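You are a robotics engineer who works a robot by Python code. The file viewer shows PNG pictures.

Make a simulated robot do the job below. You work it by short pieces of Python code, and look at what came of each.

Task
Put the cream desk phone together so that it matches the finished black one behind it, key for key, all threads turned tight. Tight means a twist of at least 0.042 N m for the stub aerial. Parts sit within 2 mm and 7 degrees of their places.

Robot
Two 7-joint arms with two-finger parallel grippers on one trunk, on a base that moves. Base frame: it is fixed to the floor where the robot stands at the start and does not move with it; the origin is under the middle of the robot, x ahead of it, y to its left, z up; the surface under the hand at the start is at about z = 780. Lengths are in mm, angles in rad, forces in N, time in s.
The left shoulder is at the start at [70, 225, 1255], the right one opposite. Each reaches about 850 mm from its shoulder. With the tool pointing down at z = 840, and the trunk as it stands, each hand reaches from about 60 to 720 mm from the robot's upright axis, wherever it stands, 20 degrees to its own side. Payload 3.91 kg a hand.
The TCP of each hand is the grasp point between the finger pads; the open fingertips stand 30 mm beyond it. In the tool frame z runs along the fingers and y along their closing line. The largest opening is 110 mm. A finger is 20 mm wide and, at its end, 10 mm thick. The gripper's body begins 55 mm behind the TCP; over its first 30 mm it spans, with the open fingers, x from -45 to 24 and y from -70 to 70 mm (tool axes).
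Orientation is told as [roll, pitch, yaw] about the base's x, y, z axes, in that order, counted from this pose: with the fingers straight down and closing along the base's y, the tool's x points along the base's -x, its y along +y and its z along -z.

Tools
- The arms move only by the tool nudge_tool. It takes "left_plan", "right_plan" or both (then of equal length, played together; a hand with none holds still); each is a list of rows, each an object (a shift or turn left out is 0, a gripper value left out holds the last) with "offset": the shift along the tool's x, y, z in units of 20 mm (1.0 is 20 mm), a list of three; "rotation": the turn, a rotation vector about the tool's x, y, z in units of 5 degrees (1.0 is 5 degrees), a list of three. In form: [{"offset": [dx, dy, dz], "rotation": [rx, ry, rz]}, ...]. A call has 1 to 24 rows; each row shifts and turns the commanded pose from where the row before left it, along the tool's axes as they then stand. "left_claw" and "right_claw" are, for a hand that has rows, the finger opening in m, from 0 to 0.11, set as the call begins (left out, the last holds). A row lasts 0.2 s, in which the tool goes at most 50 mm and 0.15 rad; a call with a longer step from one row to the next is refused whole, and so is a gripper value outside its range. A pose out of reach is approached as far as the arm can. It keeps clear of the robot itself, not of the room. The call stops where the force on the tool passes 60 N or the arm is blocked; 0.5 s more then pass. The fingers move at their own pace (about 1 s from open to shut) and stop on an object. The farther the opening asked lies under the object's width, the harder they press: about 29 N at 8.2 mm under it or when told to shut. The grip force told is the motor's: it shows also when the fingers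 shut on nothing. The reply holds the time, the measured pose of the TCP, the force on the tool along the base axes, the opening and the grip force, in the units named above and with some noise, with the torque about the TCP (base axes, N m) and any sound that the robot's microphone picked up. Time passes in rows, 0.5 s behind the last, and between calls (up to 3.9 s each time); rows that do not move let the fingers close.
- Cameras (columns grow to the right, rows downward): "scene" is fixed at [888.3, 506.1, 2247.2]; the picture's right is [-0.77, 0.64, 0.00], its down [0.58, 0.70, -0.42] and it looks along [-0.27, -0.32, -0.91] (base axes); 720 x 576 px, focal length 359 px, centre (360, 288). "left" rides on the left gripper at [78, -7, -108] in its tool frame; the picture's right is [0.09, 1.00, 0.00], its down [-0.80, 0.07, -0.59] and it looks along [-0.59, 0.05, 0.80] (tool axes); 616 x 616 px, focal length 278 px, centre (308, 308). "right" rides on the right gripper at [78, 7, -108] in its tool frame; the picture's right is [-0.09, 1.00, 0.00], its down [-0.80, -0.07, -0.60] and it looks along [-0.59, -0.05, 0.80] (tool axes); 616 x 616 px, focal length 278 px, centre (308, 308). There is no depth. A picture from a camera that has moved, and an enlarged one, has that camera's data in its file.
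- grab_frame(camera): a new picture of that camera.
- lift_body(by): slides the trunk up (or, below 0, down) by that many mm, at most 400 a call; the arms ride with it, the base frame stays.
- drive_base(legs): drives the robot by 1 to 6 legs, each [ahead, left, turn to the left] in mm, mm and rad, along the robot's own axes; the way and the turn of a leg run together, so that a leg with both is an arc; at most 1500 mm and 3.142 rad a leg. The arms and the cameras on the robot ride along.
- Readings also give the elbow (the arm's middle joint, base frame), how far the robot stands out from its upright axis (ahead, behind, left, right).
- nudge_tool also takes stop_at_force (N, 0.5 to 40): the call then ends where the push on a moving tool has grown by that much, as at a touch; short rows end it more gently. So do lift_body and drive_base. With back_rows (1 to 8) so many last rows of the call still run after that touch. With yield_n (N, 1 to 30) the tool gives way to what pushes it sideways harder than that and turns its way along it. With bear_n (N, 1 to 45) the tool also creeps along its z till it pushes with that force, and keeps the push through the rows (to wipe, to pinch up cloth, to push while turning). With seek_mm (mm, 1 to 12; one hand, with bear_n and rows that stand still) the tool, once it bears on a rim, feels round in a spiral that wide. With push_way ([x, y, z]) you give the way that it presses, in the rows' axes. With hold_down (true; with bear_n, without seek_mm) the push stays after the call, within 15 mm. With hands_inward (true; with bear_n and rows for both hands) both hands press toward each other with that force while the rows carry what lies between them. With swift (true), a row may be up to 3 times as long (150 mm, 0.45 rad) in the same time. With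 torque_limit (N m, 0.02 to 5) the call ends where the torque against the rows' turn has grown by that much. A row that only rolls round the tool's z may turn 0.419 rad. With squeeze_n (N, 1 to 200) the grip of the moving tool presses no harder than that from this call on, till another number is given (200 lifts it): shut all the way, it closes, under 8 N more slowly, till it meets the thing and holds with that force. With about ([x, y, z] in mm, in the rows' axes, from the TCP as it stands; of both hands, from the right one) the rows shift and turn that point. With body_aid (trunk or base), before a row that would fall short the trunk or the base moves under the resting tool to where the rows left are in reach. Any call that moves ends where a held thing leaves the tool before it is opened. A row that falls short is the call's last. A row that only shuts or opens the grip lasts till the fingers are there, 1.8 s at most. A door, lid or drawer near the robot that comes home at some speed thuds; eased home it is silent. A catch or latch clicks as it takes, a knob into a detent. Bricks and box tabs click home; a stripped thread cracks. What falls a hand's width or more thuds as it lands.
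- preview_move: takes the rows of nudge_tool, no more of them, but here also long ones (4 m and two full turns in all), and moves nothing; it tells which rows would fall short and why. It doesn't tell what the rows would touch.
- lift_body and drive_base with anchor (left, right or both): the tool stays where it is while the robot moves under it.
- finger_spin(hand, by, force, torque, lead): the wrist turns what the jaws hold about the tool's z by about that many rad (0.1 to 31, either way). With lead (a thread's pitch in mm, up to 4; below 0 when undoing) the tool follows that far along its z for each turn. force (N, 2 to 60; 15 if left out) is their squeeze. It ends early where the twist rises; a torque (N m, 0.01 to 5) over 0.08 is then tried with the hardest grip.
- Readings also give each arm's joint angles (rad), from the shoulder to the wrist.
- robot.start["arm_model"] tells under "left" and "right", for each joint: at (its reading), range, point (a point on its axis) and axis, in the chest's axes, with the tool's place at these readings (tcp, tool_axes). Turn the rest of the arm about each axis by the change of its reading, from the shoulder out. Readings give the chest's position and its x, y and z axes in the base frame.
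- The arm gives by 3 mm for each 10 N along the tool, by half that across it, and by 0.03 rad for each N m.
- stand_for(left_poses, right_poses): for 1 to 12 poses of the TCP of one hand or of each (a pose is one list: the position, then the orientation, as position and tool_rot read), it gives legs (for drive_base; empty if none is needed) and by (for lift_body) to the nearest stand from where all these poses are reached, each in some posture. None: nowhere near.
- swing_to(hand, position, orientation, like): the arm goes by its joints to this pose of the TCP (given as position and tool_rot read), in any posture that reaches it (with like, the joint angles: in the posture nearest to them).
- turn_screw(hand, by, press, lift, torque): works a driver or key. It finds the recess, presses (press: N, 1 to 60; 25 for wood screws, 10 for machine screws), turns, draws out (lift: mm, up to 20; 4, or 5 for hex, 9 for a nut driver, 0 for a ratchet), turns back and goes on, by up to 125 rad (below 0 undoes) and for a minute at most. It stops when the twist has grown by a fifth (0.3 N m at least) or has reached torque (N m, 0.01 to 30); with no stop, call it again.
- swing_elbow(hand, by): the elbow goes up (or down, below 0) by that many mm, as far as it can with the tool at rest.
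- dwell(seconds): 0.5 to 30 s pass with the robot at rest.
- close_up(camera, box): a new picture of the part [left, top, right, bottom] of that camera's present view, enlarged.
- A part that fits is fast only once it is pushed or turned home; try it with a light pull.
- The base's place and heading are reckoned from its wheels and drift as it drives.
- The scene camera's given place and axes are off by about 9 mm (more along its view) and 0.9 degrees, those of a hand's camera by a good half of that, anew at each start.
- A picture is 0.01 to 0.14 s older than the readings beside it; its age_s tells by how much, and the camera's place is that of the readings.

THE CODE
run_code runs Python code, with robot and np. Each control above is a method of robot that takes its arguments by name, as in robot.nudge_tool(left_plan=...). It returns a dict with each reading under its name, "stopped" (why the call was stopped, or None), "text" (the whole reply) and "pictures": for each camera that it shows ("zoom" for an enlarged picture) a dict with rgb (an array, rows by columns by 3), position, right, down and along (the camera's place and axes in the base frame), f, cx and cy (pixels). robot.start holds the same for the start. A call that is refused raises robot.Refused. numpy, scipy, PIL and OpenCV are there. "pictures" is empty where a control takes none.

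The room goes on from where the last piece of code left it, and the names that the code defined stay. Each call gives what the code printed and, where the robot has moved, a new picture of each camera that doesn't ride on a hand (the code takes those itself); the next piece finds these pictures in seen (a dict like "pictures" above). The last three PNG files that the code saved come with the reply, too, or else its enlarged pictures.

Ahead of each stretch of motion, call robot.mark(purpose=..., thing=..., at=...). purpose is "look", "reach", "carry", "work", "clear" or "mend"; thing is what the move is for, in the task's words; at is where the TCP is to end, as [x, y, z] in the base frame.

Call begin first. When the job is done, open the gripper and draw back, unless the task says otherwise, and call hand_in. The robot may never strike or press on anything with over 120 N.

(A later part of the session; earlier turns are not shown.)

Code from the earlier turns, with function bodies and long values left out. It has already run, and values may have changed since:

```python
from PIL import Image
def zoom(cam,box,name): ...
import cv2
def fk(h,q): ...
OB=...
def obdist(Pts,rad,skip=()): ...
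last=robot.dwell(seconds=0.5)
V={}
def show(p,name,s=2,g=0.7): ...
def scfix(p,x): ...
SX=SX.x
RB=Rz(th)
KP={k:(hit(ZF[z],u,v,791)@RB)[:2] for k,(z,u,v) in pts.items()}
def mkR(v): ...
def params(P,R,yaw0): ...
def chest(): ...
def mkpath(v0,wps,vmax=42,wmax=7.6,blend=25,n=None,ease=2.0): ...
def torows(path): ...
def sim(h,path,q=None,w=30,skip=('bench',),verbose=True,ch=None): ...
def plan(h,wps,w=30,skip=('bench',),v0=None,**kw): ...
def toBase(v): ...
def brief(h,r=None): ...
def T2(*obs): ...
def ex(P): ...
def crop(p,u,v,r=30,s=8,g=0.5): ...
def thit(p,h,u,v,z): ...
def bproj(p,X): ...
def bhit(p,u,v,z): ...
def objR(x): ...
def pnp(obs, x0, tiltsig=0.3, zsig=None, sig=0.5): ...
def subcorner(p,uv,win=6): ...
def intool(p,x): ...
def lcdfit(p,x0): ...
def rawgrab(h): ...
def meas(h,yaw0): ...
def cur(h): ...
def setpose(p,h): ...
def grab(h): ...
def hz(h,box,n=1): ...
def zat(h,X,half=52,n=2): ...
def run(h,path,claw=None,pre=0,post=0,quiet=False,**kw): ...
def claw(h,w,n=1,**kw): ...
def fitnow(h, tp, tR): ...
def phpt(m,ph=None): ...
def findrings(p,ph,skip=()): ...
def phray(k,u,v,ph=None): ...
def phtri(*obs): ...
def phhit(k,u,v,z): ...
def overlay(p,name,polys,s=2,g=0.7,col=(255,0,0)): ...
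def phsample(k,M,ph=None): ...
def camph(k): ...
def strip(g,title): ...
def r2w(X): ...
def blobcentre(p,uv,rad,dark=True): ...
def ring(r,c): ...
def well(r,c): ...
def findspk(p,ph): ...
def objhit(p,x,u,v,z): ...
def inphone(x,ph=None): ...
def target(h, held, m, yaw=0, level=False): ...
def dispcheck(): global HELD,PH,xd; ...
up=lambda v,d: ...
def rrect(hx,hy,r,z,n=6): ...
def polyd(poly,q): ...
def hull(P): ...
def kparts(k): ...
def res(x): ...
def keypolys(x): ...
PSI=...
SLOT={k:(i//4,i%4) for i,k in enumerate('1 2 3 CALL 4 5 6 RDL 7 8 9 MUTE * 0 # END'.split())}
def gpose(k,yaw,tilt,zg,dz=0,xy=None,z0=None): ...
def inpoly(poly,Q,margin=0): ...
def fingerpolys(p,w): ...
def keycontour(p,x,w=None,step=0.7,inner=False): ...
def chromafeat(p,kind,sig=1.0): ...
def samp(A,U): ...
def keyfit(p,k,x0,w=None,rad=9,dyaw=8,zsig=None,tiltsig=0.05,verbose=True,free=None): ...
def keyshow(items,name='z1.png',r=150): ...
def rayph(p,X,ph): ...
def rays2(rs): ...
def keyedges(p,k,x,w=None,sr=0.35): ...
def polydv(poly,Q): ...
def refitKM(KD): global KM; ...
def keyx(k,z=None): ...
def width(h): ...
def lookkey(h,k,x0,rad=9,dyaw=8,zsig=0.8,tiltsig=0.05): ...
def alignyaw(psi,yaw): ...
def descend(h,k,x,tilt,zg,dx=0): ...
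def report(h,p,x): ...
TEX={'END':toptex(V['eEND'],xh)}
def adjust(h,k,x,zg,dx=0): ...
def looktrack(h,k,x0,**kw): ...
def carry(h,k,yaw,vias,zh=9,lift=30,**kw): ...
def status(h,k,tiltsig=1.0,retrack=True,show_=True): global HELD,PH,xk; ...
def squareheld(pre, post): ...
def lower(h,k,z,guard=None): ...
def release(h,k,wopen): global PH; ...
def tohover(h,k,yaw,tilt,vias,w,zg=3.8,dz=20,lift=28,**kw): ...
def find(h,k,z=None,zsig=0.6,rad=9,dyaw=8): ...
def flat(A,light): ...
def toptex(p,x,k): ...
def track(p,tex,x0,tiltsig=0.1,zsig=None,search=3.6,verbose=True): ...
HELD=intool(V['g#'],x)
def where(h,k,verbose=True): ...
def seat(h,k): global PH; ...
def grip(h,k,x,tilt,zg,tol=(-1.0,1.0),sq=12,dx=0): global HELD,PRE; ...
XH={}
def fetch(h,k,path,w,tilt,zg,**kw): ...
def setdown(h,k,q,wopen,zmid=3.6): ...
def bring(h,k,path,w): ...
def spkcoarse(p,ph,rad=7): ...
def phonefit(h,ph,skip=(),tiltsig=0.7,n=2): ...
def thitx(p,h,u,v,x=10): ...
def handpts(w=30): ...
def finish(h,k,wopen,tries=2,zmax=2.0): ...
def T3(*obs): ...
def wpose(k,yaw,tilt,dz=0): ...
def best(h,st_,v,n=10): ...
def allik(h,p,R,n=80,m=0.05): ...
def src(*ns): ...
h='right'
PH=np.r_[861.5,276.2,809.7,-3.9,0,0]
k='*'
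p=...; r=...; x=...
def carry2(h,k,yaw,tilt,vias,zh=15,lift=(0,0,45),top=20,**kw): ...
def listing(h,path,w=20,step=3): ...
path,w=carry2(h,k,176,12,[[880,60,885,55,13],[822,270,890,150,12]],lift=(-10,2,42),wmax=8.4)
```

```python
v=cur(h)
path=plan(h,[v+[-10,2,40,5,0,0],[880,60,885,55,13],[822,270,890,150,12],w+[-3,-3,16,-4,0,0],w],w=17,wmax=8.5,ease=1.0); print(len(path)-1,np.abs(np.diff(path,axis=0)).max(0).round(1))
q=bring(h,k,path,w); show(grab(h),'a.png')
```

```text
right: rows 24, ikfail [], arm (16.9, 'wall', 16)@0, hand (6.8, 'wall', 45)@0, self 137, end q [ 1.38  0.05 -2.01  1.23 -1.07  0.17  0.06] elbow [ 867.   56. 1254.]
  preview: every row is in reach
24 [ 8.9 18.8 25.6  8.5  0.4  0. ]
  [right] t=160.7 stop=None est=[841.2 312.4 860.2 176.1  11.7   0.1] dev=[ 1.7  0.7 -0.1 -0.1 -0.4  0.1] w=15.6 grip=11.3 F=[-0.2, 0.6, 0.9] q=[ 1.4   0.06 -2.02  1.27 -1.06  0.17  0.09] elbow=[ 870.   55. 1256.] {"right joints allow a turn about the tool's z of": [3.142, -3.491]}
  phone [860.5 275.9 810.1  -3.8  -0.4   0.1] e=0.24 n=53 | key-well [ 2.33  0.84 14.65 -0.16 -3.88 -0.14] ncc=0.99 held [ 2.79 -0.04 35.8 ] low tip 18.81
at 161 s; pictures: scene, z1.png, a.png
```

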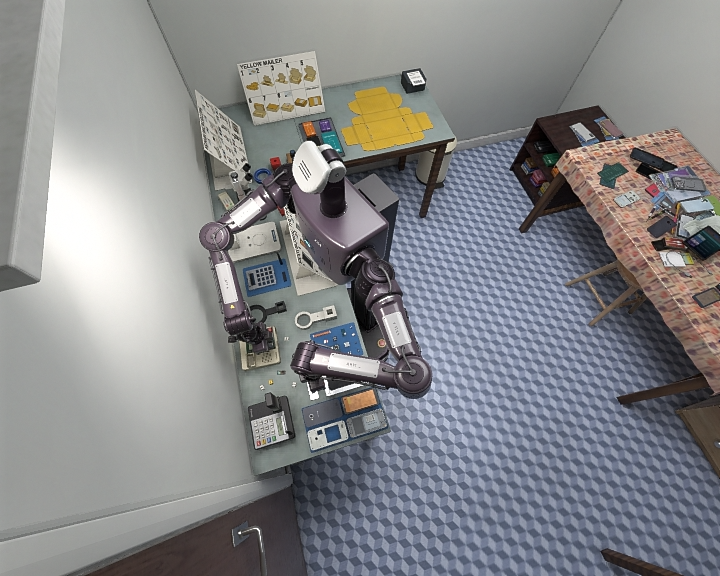

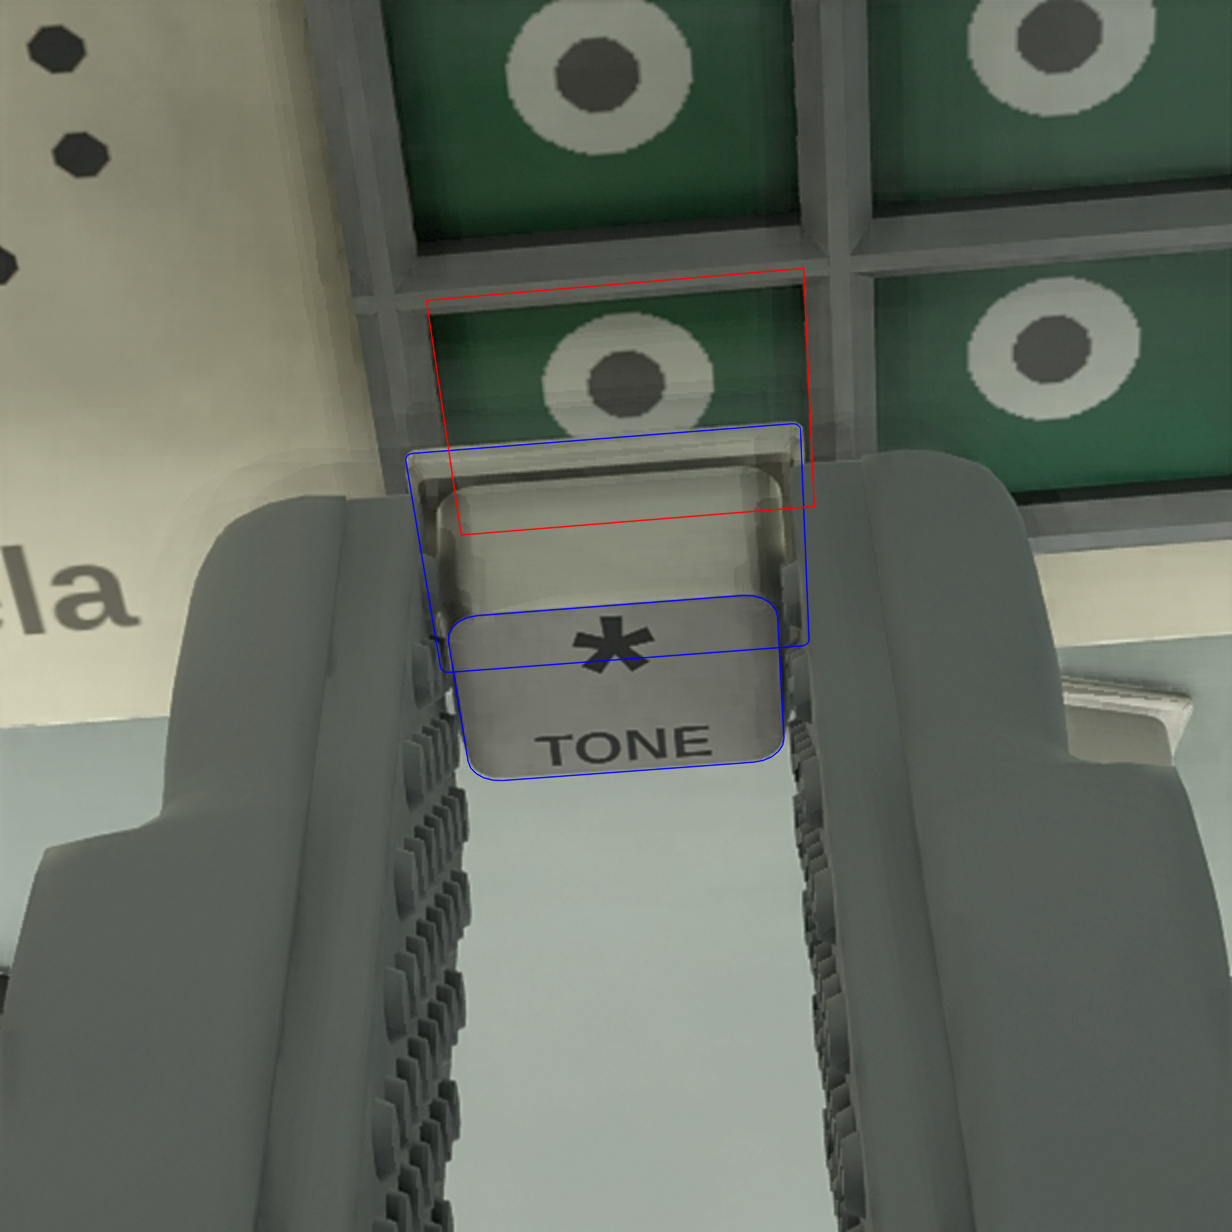

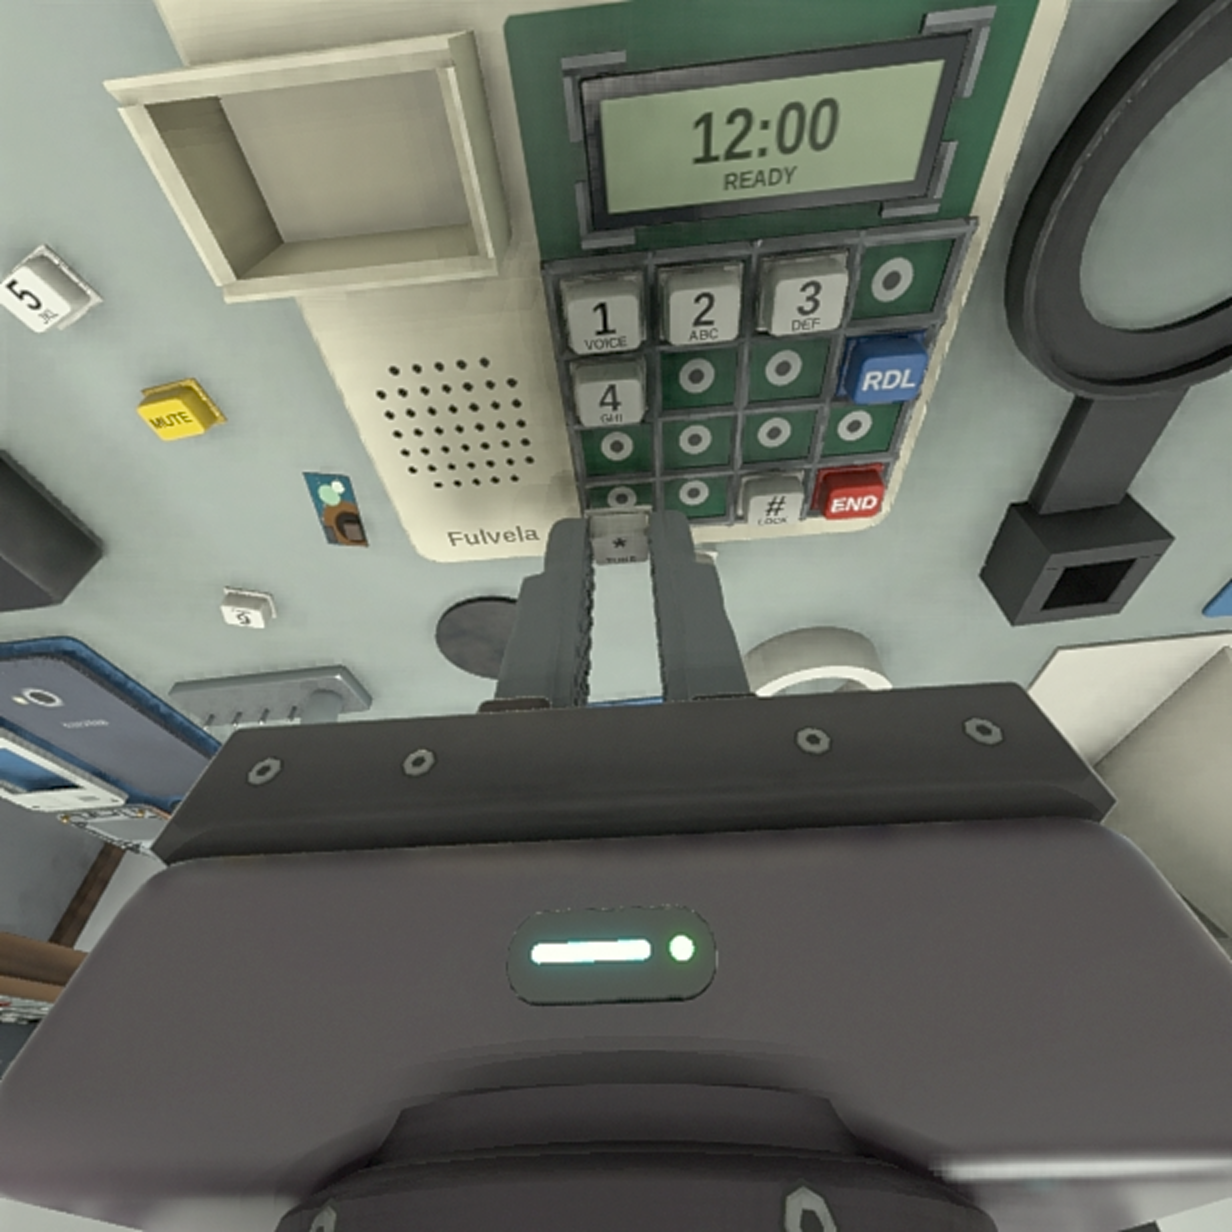

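```python
V['cr_R1']=zat(h,phpt([60,78,20]),150,3); V['cr_R1']['PH']=PH.copy()
V['R_star']=grab(h); V['R_star']['PH']=PH.copy()
print(setdown(h,k,q,22.5,zmid=4.0))
```

```text
lower [ -2.31  -0.67 -10.67   0.  ]
  [right] t=161.8 stop=None est=[839.  311.6 849.4 176.1  11.7   0.1] dev=[ 1.2 -1.1 -1.   0.  -0.1  0.1] w=15.6 grip=11.6 F=[-1.1, -0.7, 0.0] q=[ 1.38  0.05 -2.04  1.25 -1.04  0.16  0.08] elbow=[ 870.   54. 1249.] {"right joints allow a turn about the tool's z of": [3.142, -3.491]}
  phone [860.3 276.7 810.5  -3.8  -0.4   0.1] e=0.26 n=52 | key-well [ 0.46 -0.95  3.47 -0.09 -3.89 -0.22] ncc=0.99 held [ 2.82 -0.03 35.75] low tip 7.59
  final [-0.36  0.99 -5.07  0.  ]
   stopped in row 5 (right hand): the force on the to [-1.0, -0.4, -0.7]
  phone [861.7 277.3 809.5  -3.9  -0.6   0.1] e=0.27 n=52 | key-well [ 0.22  0.37  0.88 -0.12 -3.86 -0.29] ncc=0.99 held [ 2.84 -0.02 35.72] low tip 4.97
  [right] t=164.2 stop=None est=[840.1 313.5 845.7 176.1  11.6   0.2] dev=[-1.3 -0.4 -0.1  0.   0.   0.1] w=22.9 grip=0.0 F=[-0.05, -0.42, 0.06] q=[ 1.37  0.04 -2.04  1.23 -1.04  0.16  0.08] elbow=[ 864.   59. 1247.] {"right joints allow a turn about the tool's z of": [3.142, -3.491]}
  *: [0.17 0.25 1.01 0.01] ncc=0.995 per mm down [-0.9   0.03]; at z=0: [-0.73  0.28]
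True
at 164 s; pictures: scene, z1.png
```

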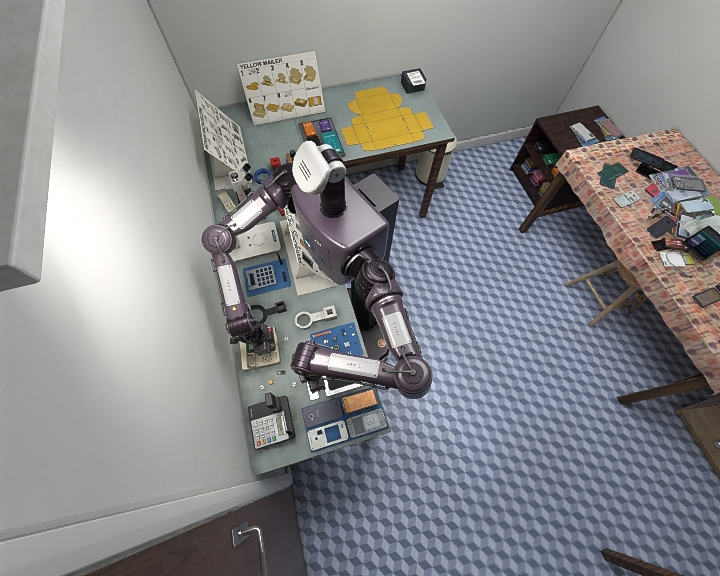

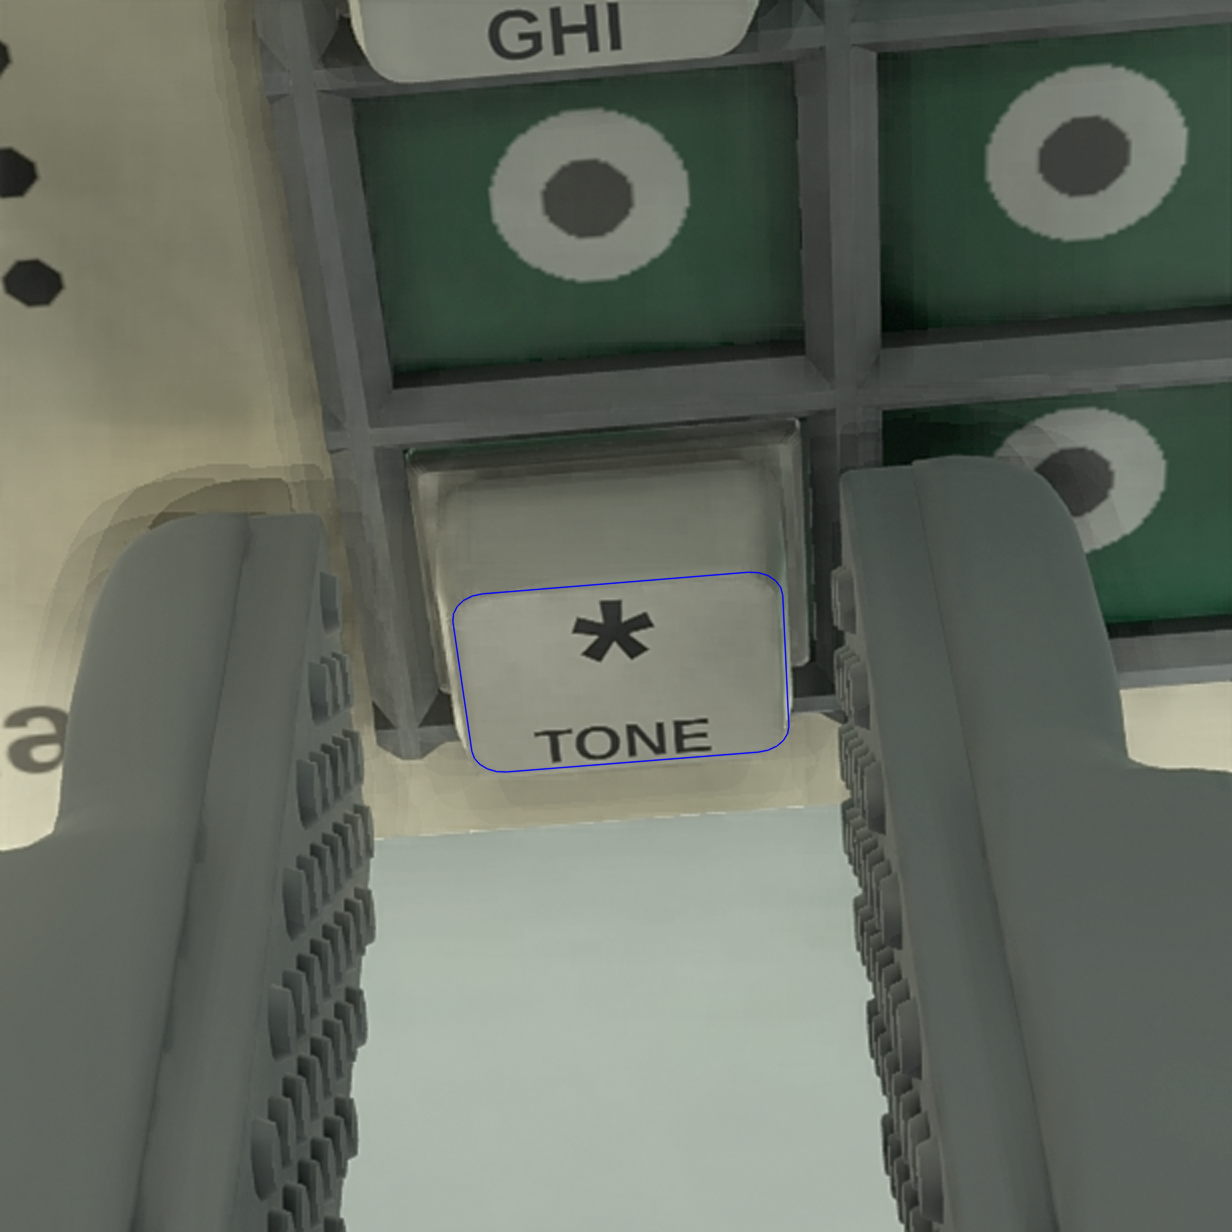

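```python
print([ (n,p.get('hand'),(p['position']@RB).round(0)) for n,p in V.items() if n[0]=='R'])
show(V['R4m'],'a.png'); show(V['R4'],'b.png') if 'R4' in V else None
z=scfix(zoom('scene',[200,160,290,250],'c.png'),SX)
```

```text
[('R1ph', 'right', array([ 582., -147., 1288.])), ('R1a', 'right', array([ 582., -147., 1288.])), ('R1b', 'right', array([ 582., -147., 1288.])), ('R2d', 'right', array([ 583., -148., 1289.])), ('R2p', 'right', array([ 583., -148., 1289.])), ('R3a', 'right', array([ 583., -148., 1289.])), ('R4', 'right', array([ 572., -173., 1255.])), ('R4m', 'right', array([ 572., -173., 1255.])), ('R5', 'right', array([ 816.,   15., 1255.])), ('Rp1', 'right', array([830., -50., 981.])), ('Rp1z', 'right', array([830., -50., 981.])), ('Rs', 'right', array([844., -26., 919.])), ('R_star', 'right', array([941., 300., 952.]))]
at 164 s; pictures: a.png, b.png, c.png
```

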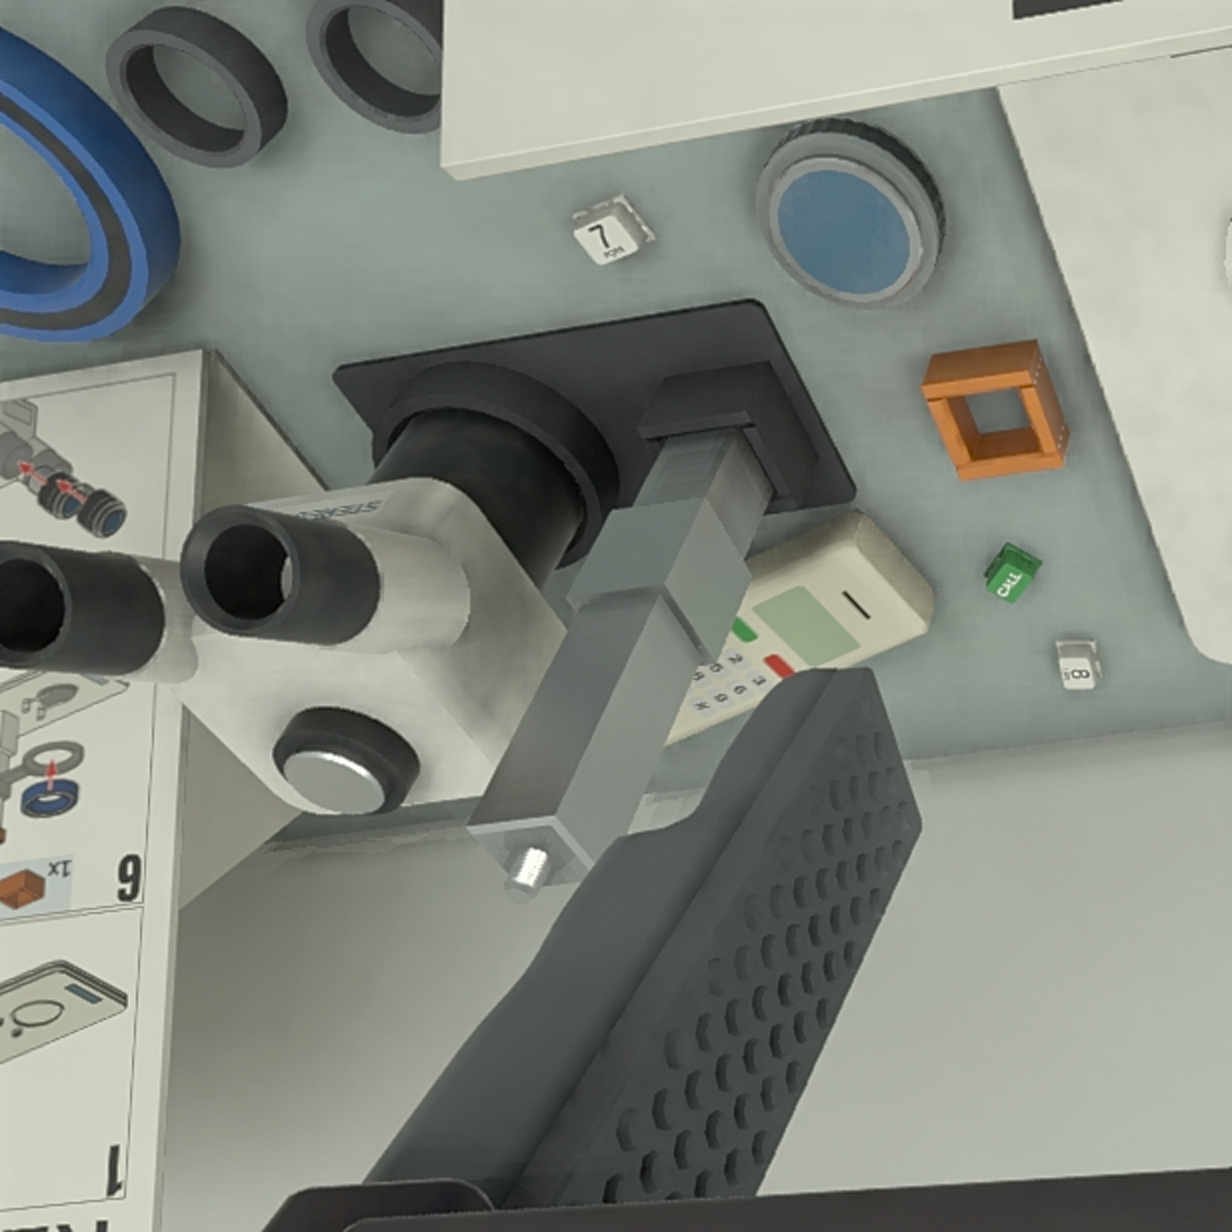

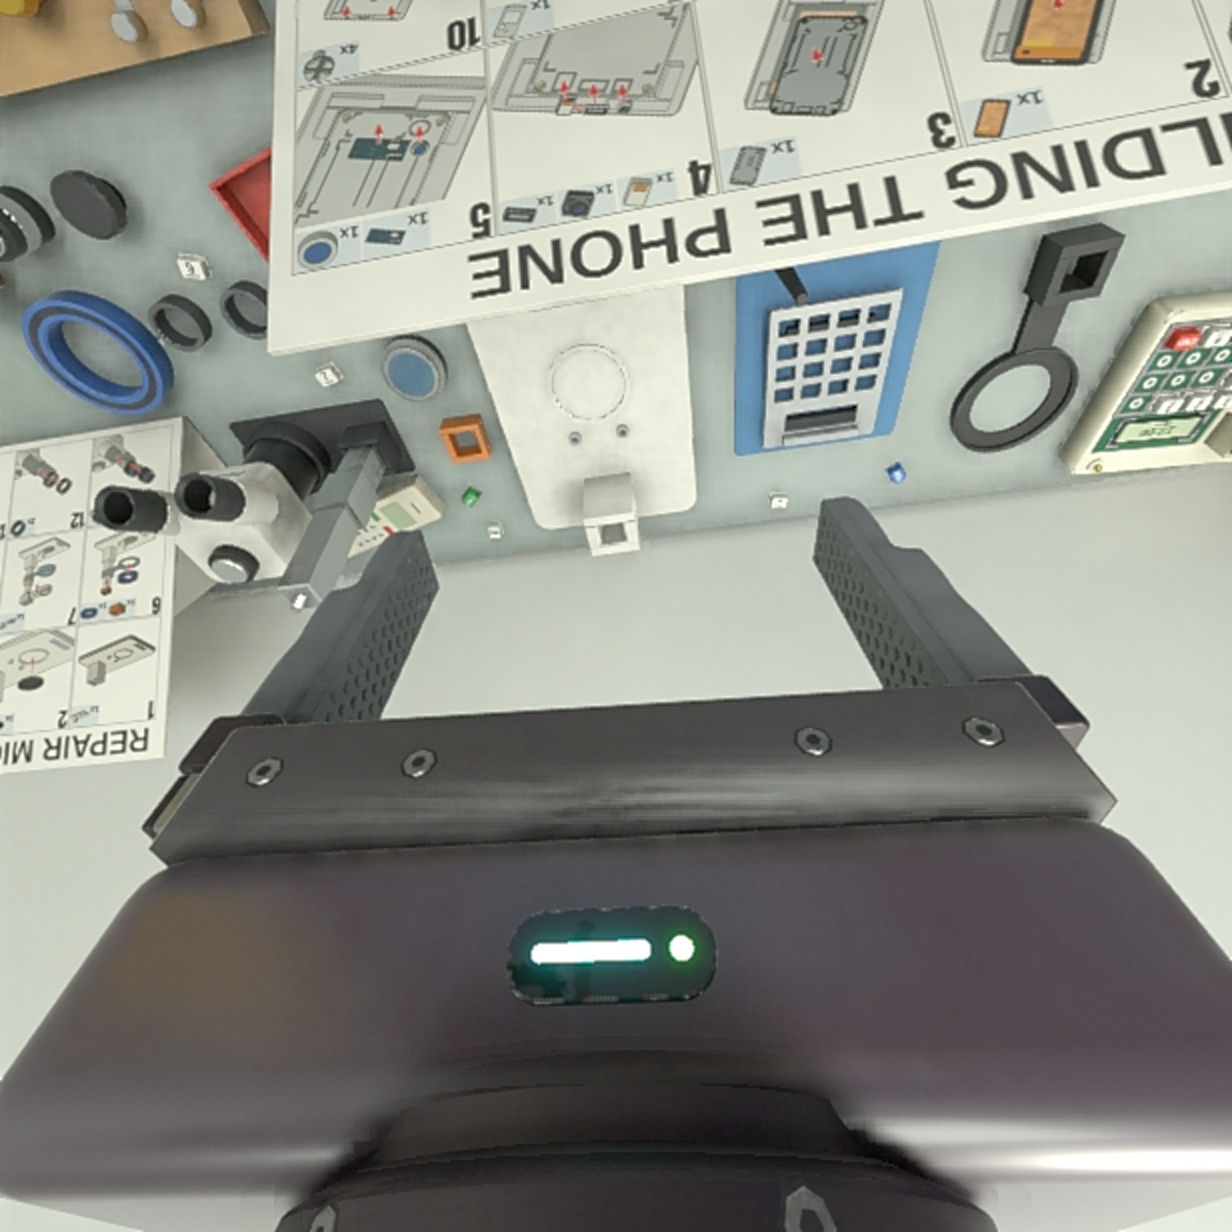

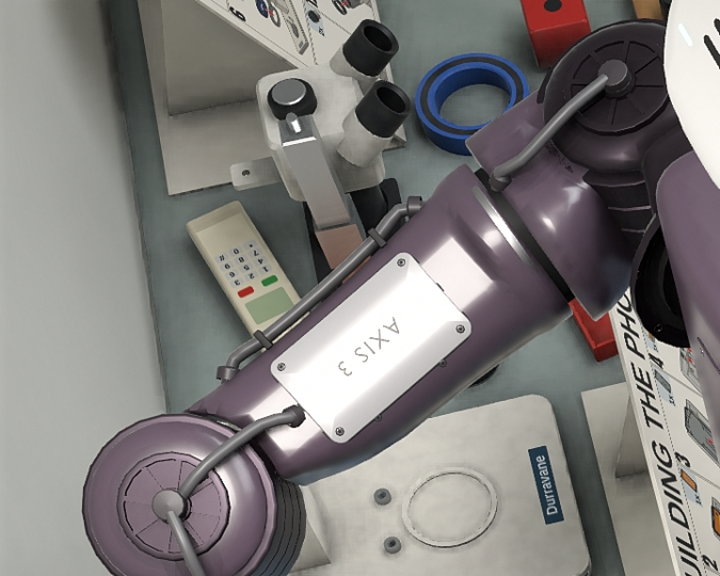

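```python
OB.pop('micarm',None); OB['cardM']=(790,987,-1050,-590,1040)
PH=np.r_[861.2,276.8,809.8,-3.85,0,0]
def pathclear(path,w,skip=('bench','cream'),i0=0,i1=None):
    hp,hr=handpts(w); out=[]
    for v in path[i0:i1]:
        P=np.vstack([hp,[[0,0,-190],[0,0,-230]]])@mkR(v).T+v[:3]; out.append(obdist(P,np.r_[hr,50,50],skip))
    return out
k='9'; v=cur(h); hv=gpose(k,-16,0,3.6,24)
wps=[v+[-4,0,28,0,0,0],[815,200,915,150,5],[790,-120,940,88,0],[738,-320,930,42,0],[690,-430,905,2,0],up(hv,25)+[2,6,0,2,0,0],hv]
path=plan(h,wps,w=26,wmax=8.2,vmax=44); listing(h,path,26,2)
print([c[:2] for c in pathclear(path,26)])
print(chest()[1], fk(h,np.array(last['right_joint angles']))[2][1]@chest()[0].T+chest()[1])
```

```text
right: rows 27, ikfail [], arm (34.9, 'wall', 5)@5, hand (2.0, 'eyep', 61)@27, self 115, end q [ 1.82  2.31 -2.32  1.21 -0.99  0.03  1.17] elbow [ 501. -326. 1259.]
0 [840. 313. 846. 176.  12.   0.] (43.2, 'wall', 16) (5.0, 'cream', 65) 135 [ 1.37  0.03 -2.04  1.21 -1.04  0.17  0.07] [ 864.   63. 1249.]
2 [835. 305. 874. 174.  11.   0.] (48.0, 'wall', 16) (21.5, 'wall', 50) 143 [ 1.42  0.1  -2.    1.34 -1.08  0.14  0.15] [ 874.   45. 1264.]
4 [822. 240. 900. 159.   7.   0.] (35.2, 'wall', 5) (47.1, 'wall', 50) 168 [ 1.45  0.36 -1.95  1.72 -1.11 -0.06  0.48] [ 890.  -32. 1276.]
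6 [812. 164. 918. 143.   4.   0.] (40.3, 'wall', 5) (75.7, 'wall', 50) 161 [ 1.47  0.62 -1.95  2.   -1.14 -0.2   0.76] [ 885. -108. 1285.]
8 [806.  80. 924. 127.   3.   0.] (73.0, 'wall', 5) (92.2, 'blockB', 64) 123 [ 1.48  0.93 -2.    2.2  -1.14 -0.3   0.91] [ 852. -196. 1293.]
10 [799.  -4. 931. 110.   2.   0.] (97.2, 'wall', 16) (66.2, 'aerial', 79) 117 [ 1.5   1.29 -2.05  2.33 -1.13 -0.36  0.95] [ 784. -278. 1303.]
12 [792. -89. 938.  94.   0.   0.] (111.9, 'wall', 16) (44.5, 'aerial', 78) 149 [ 1.52  1.68 -2.07  2.36 -1.15 -0.37  0.88] [ 682. -333. 1311.]
14 [ 778. -165.  938.   78.    0.    0.] (102.5, 'card11', 13) (70.5, 'card11', 40) 192 [ 1.51  2.   -2.05  2.32 -1.14 -0.33  0.81] [ 588. -347. 1317.]
16 [ 760. -236.  934.   61.    0.    0.] (84.6, 'card11', 13) (52.5, 'card11', 40) 220 [ 1.49  2.22 -2.03  2.22 -1.11 -0.26  0.78] [ 523. -338. 1324.]
18 [ 741. -307.  931.   45.    0.    0.] (68.3, 'card11', 13) (38.9, 'card11', 40) 201 [ 1.49  2.34 -2.02  2.06 -1.09 -0.18  0.8 ] [ 488. -328. 1327.]
20 [ 722. -357.  922.   28.    0.    0.] (54.6, 'card11', 13) (28.5, 'card11', 41) 192 [ 1.52  2.39 -2.04  1.92 -1.08 -0.12  0.91] [ 473. -322. 1322.]
22 [ 702. -402.  911.   12.    0.    0.] (60.6, 'card11', 13) (37.2, 'eyep2', 0) 187 [ 1.56  2.42 -2.07  1.76 -1.08 -0.08  1.03] [ 466. -318. 1312.]
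24 [ 682. -454.  888.   -4.    0.    0.] (86.0, 'card11', 13) (24.3, 'eyep2', 42) 191 [ 1.64  2.4  -2.13  1.53 -1.06 -0.03  1.14] [ 473. -320. 1294.]
26 [ 669. -495.  846.  -15.    0.    0.] (60.1, 'eyep2', 14) (3.0, 'eyep', 63) 202 [ 1.79  2.32 -2.29  1.24 -1.    0.03  1.17] [ 497. -326. 1265.]
27 [ 668. -497.  837.  -16.    0.    0.] (54.3, 'eyep2', 14) (2.0, 'eyep', 61) 203 [ 1.82  2.31 -2.32  1.21 -0.99  0.03  1.17] [ 501. -326. 1259.]
[(15.3, 'wall'), (16.6, 'wall'), (21.5, 'wall'), (33.0, 'wall'), (47.1, 'wall'), (62.6, 'wall'), (75.7, 'wall'), (82.9, 'blockB'), (92.2, 'blockB'), (96.6, 'card11'), (66.2, 'aerial'), (46.7, 'aerial'), (44.5, 'aerial'), (60.7, 'aerial'), (70.5, 'card11'), (60.9, 'card11'), (52.5, 'card11'), (37.7, 'card11'), (38.9, 'card11'), (33.3, 'card11'), (28.5, 'card11'), (28.4, 'card11'), (37.2, 'eyep2'), (32.3, 'eyep2'), (24.3, 'eyep2'), (11.8, 'eyep'), (3.0, 'eyep'), (2.0, 'eyep')]
[ 454.40239901  142.17506735 1318.3       ] [ 592.97410946  -45.99424551 1318.98385391]
at 164 s; pictures: none, as the robot has not moved
```

```python
p=V['R4']
for nm,(u,v_),zs in [('9',(193,268),[786]),('cap near edge',(125,212),[780,790]),('cap bottom',(100,238),[780,790]),('eyep',(50,215),[780,800,820]),('ring1 top',(175,297),[780,795]),('ring1 ctr',(177,325),[795]),('ring2 top',(250,282),[780,795]),('ring2 left',(221,300),[795]),('tray corner',(211,187),[795,800]),('tray',(265,255),[795,800]),('7',(327,376),[786]),('CALL',(471,497),[786]),('8',(496,531),[786]),('*',(779,501),[786]),('RDL',(896,473),[786]),('cardcorner',(270,352),[1030])]:
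    print(nm,[bhit(p,u/2,v_/2,z).round(0) for z in zs])
im=(255*(p['rgb']/255.)**0.7).astype(np.uint8)[40:240,0:200]; Image.fromarray(cv2.resize(im,None,fx=5,fy=5,interpolation=cv2.INTER_CUBIC)).save('a.png')
print([n for n in V])
```

```text
9 [array([ 668., -497.,  786.])]
cap near edge [array([ 630., -523.,  780.]), array([ 629., -515.,  790.])]
cap bottom [array([ 641., -553.,  780.]), array([ 640., -545.,  790.])]
eyep [array([ 623., -575.,  780.]), array([ 621., -559.,  800.]), array([ 619., -542.,  820.])]
ring1 top [array([ 685., -529.,  780.]), array([ 681., -518.,  795.])]
ring1 ctr [array([ 699., -531.,  795.])]
ring2 top [array([ 684., -466.,  780.]), array([ 681., -456.,  795.])]
ring2 left [array([ 689., -486.,  795.])]
tray corner [array([ 625., -445.,  795.]), array([ 625., -442.,  800.])]
tray [array([ 667., -435.,  795.]), array([ 666., -432.,  800.])]
7 [array([ 760., -444.,  786.])]
CALL [array([ 902., -368.,  786.])]
8 [array([ 950., -357.,  786.])]
* [array([961., -52., 786.])]
RDL [array([945.,  63., 786.])]
cardcorner [array([ 649., -320., 1030.])]
['L1ph', 'L1mat', 'R1ph', 'L1a', 'L1b', 'R1a', 'R1b', 'L2', 'L2d', 'L2e', 'L2p', 'L2k', 'R2d', 'R2p', 'L2f', 'L3d', 'L4d', 'L5d', 'L6', 'L6z', 'L6w', 'L6b', 'L6s', 'L6c', 'k0', 'e1', 'eEND', 'e5', 'eMUTE', 'eS', 'e2', 'h#', 'h4', 'h2', 'g#', 'g2', 'h3', 'g3', 'h1', 'g1', 'g4', 'R3a', 'R4', 'R4m', 'R5', 'L7', 'hRDL', 'gRDL', 'Rp1', 'Rp1z', 'h*', 'Rs', 'g*', 'cr_R1', 'R_star']
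at 164 s; pictures: a.png
```

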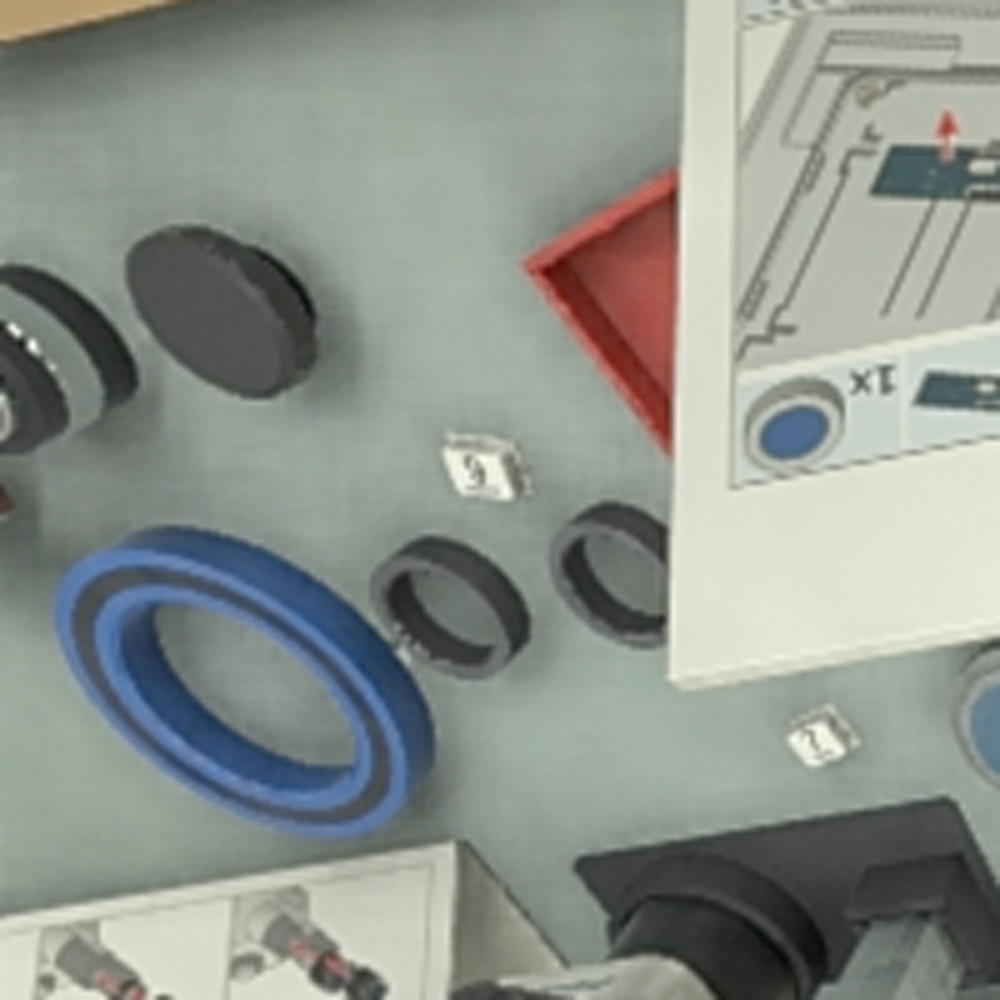

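```python
OB['eyep']=(598,645,-627,-565,835); OB['cap']=(602,642,-558,-517,802)
OB.pop('rings'); OB['ring1']=(684,722,-556,-518,795); OB['ring2']=(682,720,-493,-455,795)
KP['9']=np.array([667.,-500.]); KP['7']=np.array([759.,-447.]); KP['8']=np.array([948.5,-360.]); KP['CALL']=np.array([901.,-371.])
hv=gpose(k,-16,0,3.6,26)
p1=mkpath(v,[v+[-4,0,28,0,0,0],[815,200,915,150,5],[790,-120,945,88,0],[745,-320,940,42,0]],wmax=8.2,vmax=44,ease=1.2)
p2=mkpath(p1[-1],[[695,-435,905,2,0],up(hv,25)+[2,6,0,2,0,0],hv],wmax=8.2,vmax=44,ease=1.5)
path=np.vstack([p1,p2[1:]]); sim(h,path,w=24,skip=('bench','cream')); print(len(p1)-1,len(p2)-1,min(pathclear(path,24,i0=3)))
print(robot.preview_move(right_plan=torows(p1))['text'])
robot.mark(purpose='reach',thing='9 key',at=toBase(gpose(k,-16,0,3.6)))
r=run(h,p1,claw=24); V['Rg1']=grab(h); show(V['Rg1'],'a.png')
```

```text
right: rows 28, ikfail [], arm (34.6, 'wall', 5)@4, hand (13.3, 'cap', 65)@28, self 114, end q [ 1.83  2.32 -2.31  1.19 -1.    0.03  1.15] elbow [ 500. -325. 1257.]
19 9 (13.3, 'cap', 65)
every row is in reach
  [right] t=169.1 stop=None est=[ 743.6 -320.6  939.3   42.2   -0.3    0.3] dev=[-2.3 -1.  -1.1  0.3 -0.5  0.6] w=23.7 grip=0.1 F=[0.8, 0.0, -0.5] q=[ 1.48  2.34 -1.99  2.03 -1.11 -0.15  0.83] elbow=[ 490. -331. 1337.] {"right joints allow a turn about the tool's z of": [2.269, -4.014]}
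at 169 s; pictures: scene, a.png
```

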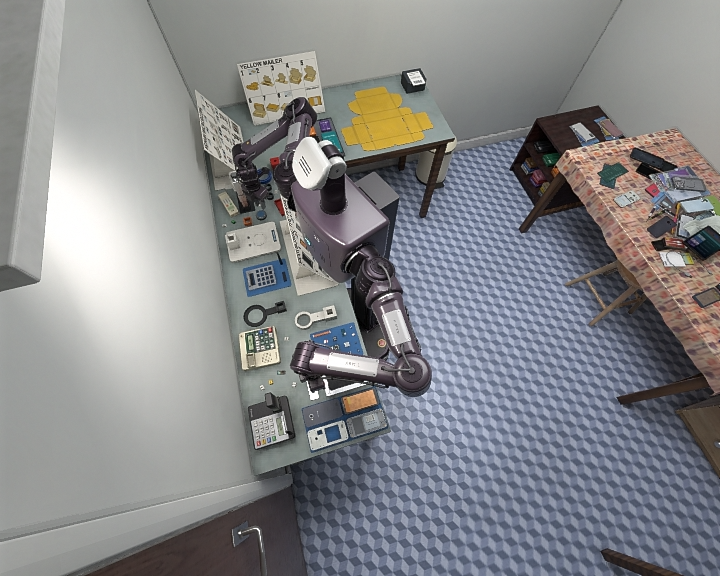

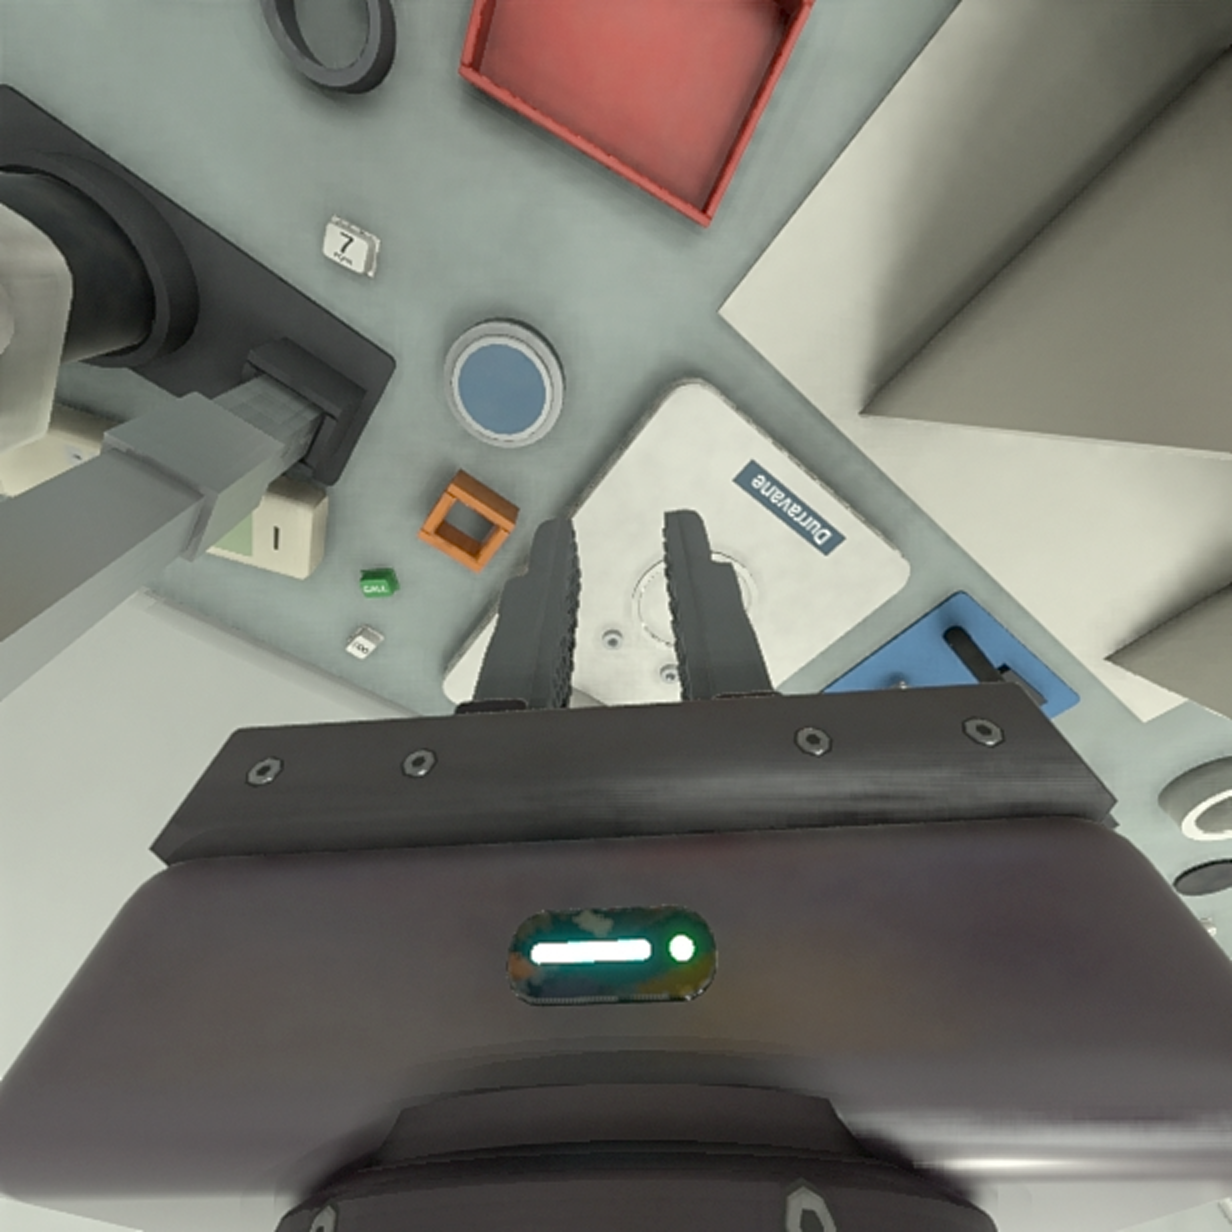

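```python
its=[]
for kk in ('7','8','CALL'):
    pz=zat(h,np.r_[KP[kk],785],26 if kk=='7' else 20,3); xx=keyfit(pz,kk,keyx(kk),rad=6,dyaw=10,zsig=0.02); its.append((pz,xx)); KP[kk]=xx[:2].copy(); PSI[kk]=xx[3]; V['f'+kk]=pz
keyshow(its,'b.png',r=200)
V['Rg1z']=hz(h,[0,60,260,320],2)
p=V['Rg1']
for nm,(u,v_),zs in [('ring2 near',(345,92),[780,790]),('ring2 r',(395,30),[780,790]),('base corner',(397,358),[780,788]),('base c2',(3,86),[780,788]),('base c3',(330,485),[780,788]),('cardfoot',(720,313),[781]),('edge',(160,597),[780]),('edge',(440,712),[780])]:
    print(nm,[bhit(p,u/2,v_/2,z).round(0) for z in zs])
hv=gpose(k,-16,0,3.6,26); p2=plan(h,[[695,-435,905,2,0],up(hv,25)+[2,6,0,2,0,0],hv],w=24,wmax=8.2,vmax=44,ease=1.5)
```

```text
key 7: [ 755.98 -444.86  779.8  -169.5    -0.03    0.1 ] n=133/133 med=0.029mm
  key 8: [ 947.12 -361.5   779.82   80.19    0.08   -0.24] n=125/134 med=0.038mm
  key CALL: [ 902.61 -371.49  777.88 -138.11   -0.     -0.02] n=148/149 med=0.041mm
ring2 near [array([ 713., -465.,  780.]), array([ 712., -461.,  790.])]
ring2 r [array([ 688., -457.,  780.]), array([ 688., -454.,  790.])]
base corner [array([ 784., -414.,  780.]), array([ 781., -412.,  788.])]
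base c2 [array([ 785., -561.,  780.]), array([ 782., -556.,  788.])]
base c3 [array([ 862., -416.,  780.]), array([ 856., -414.,  788.])]
cardfoot [array([ 684., -311.,  781.])]
edge [array([ 990., -470.,  780.])]
edge [array([ 979., -295.,  780.])]
right: rows 9, ikfail [], arm (56.4, 'eyep2', 14)@9, hand (13.3, 'cap', 65)@9, self 192, end q [ 1.82  2.3  -2.34  1.2  -0.97  0.05  1.18] elbow [ 502. -330. 1265.]
  preview: every row is in reach
at 169 s; pictures: scene
```

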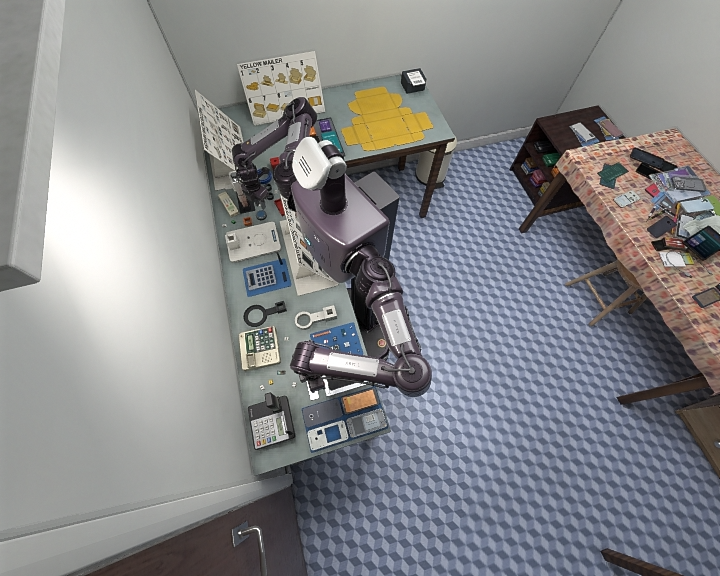

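```python
r=run(h,p2); p,x=find(h,k,dyaw=14); keyshow([(p,x)],r=280); V['R9']=grab(h); show(V['R9'],'a.png')
```

```text
[right] t=171.5 stop=None est=[ 668.3 -500.6  838.8  -16.1   -0.     0. ] dev=[ 2.2 -1.  -1.  -0.2 -0.1  0.1] w=23.7 grip=0.0 F=[0.0, 0.2, 0.9] q=[ 1.79  2.3  -2.33  1.22 -0.96  0.06  1.2 ] elbow=[ 504. -329. 1266.] {"right joints allow a turn about the tool's z of": [2.269, -5.236]}
  key 9: [ 662.17 -498.09  780.74  163.44    0.02    0.01] n=139/139 med=0.028mm
  free-depth [ 662.16 -498.09  780.77  163.43]
at 171 s; pictures: scene, z1.png, a.png
```

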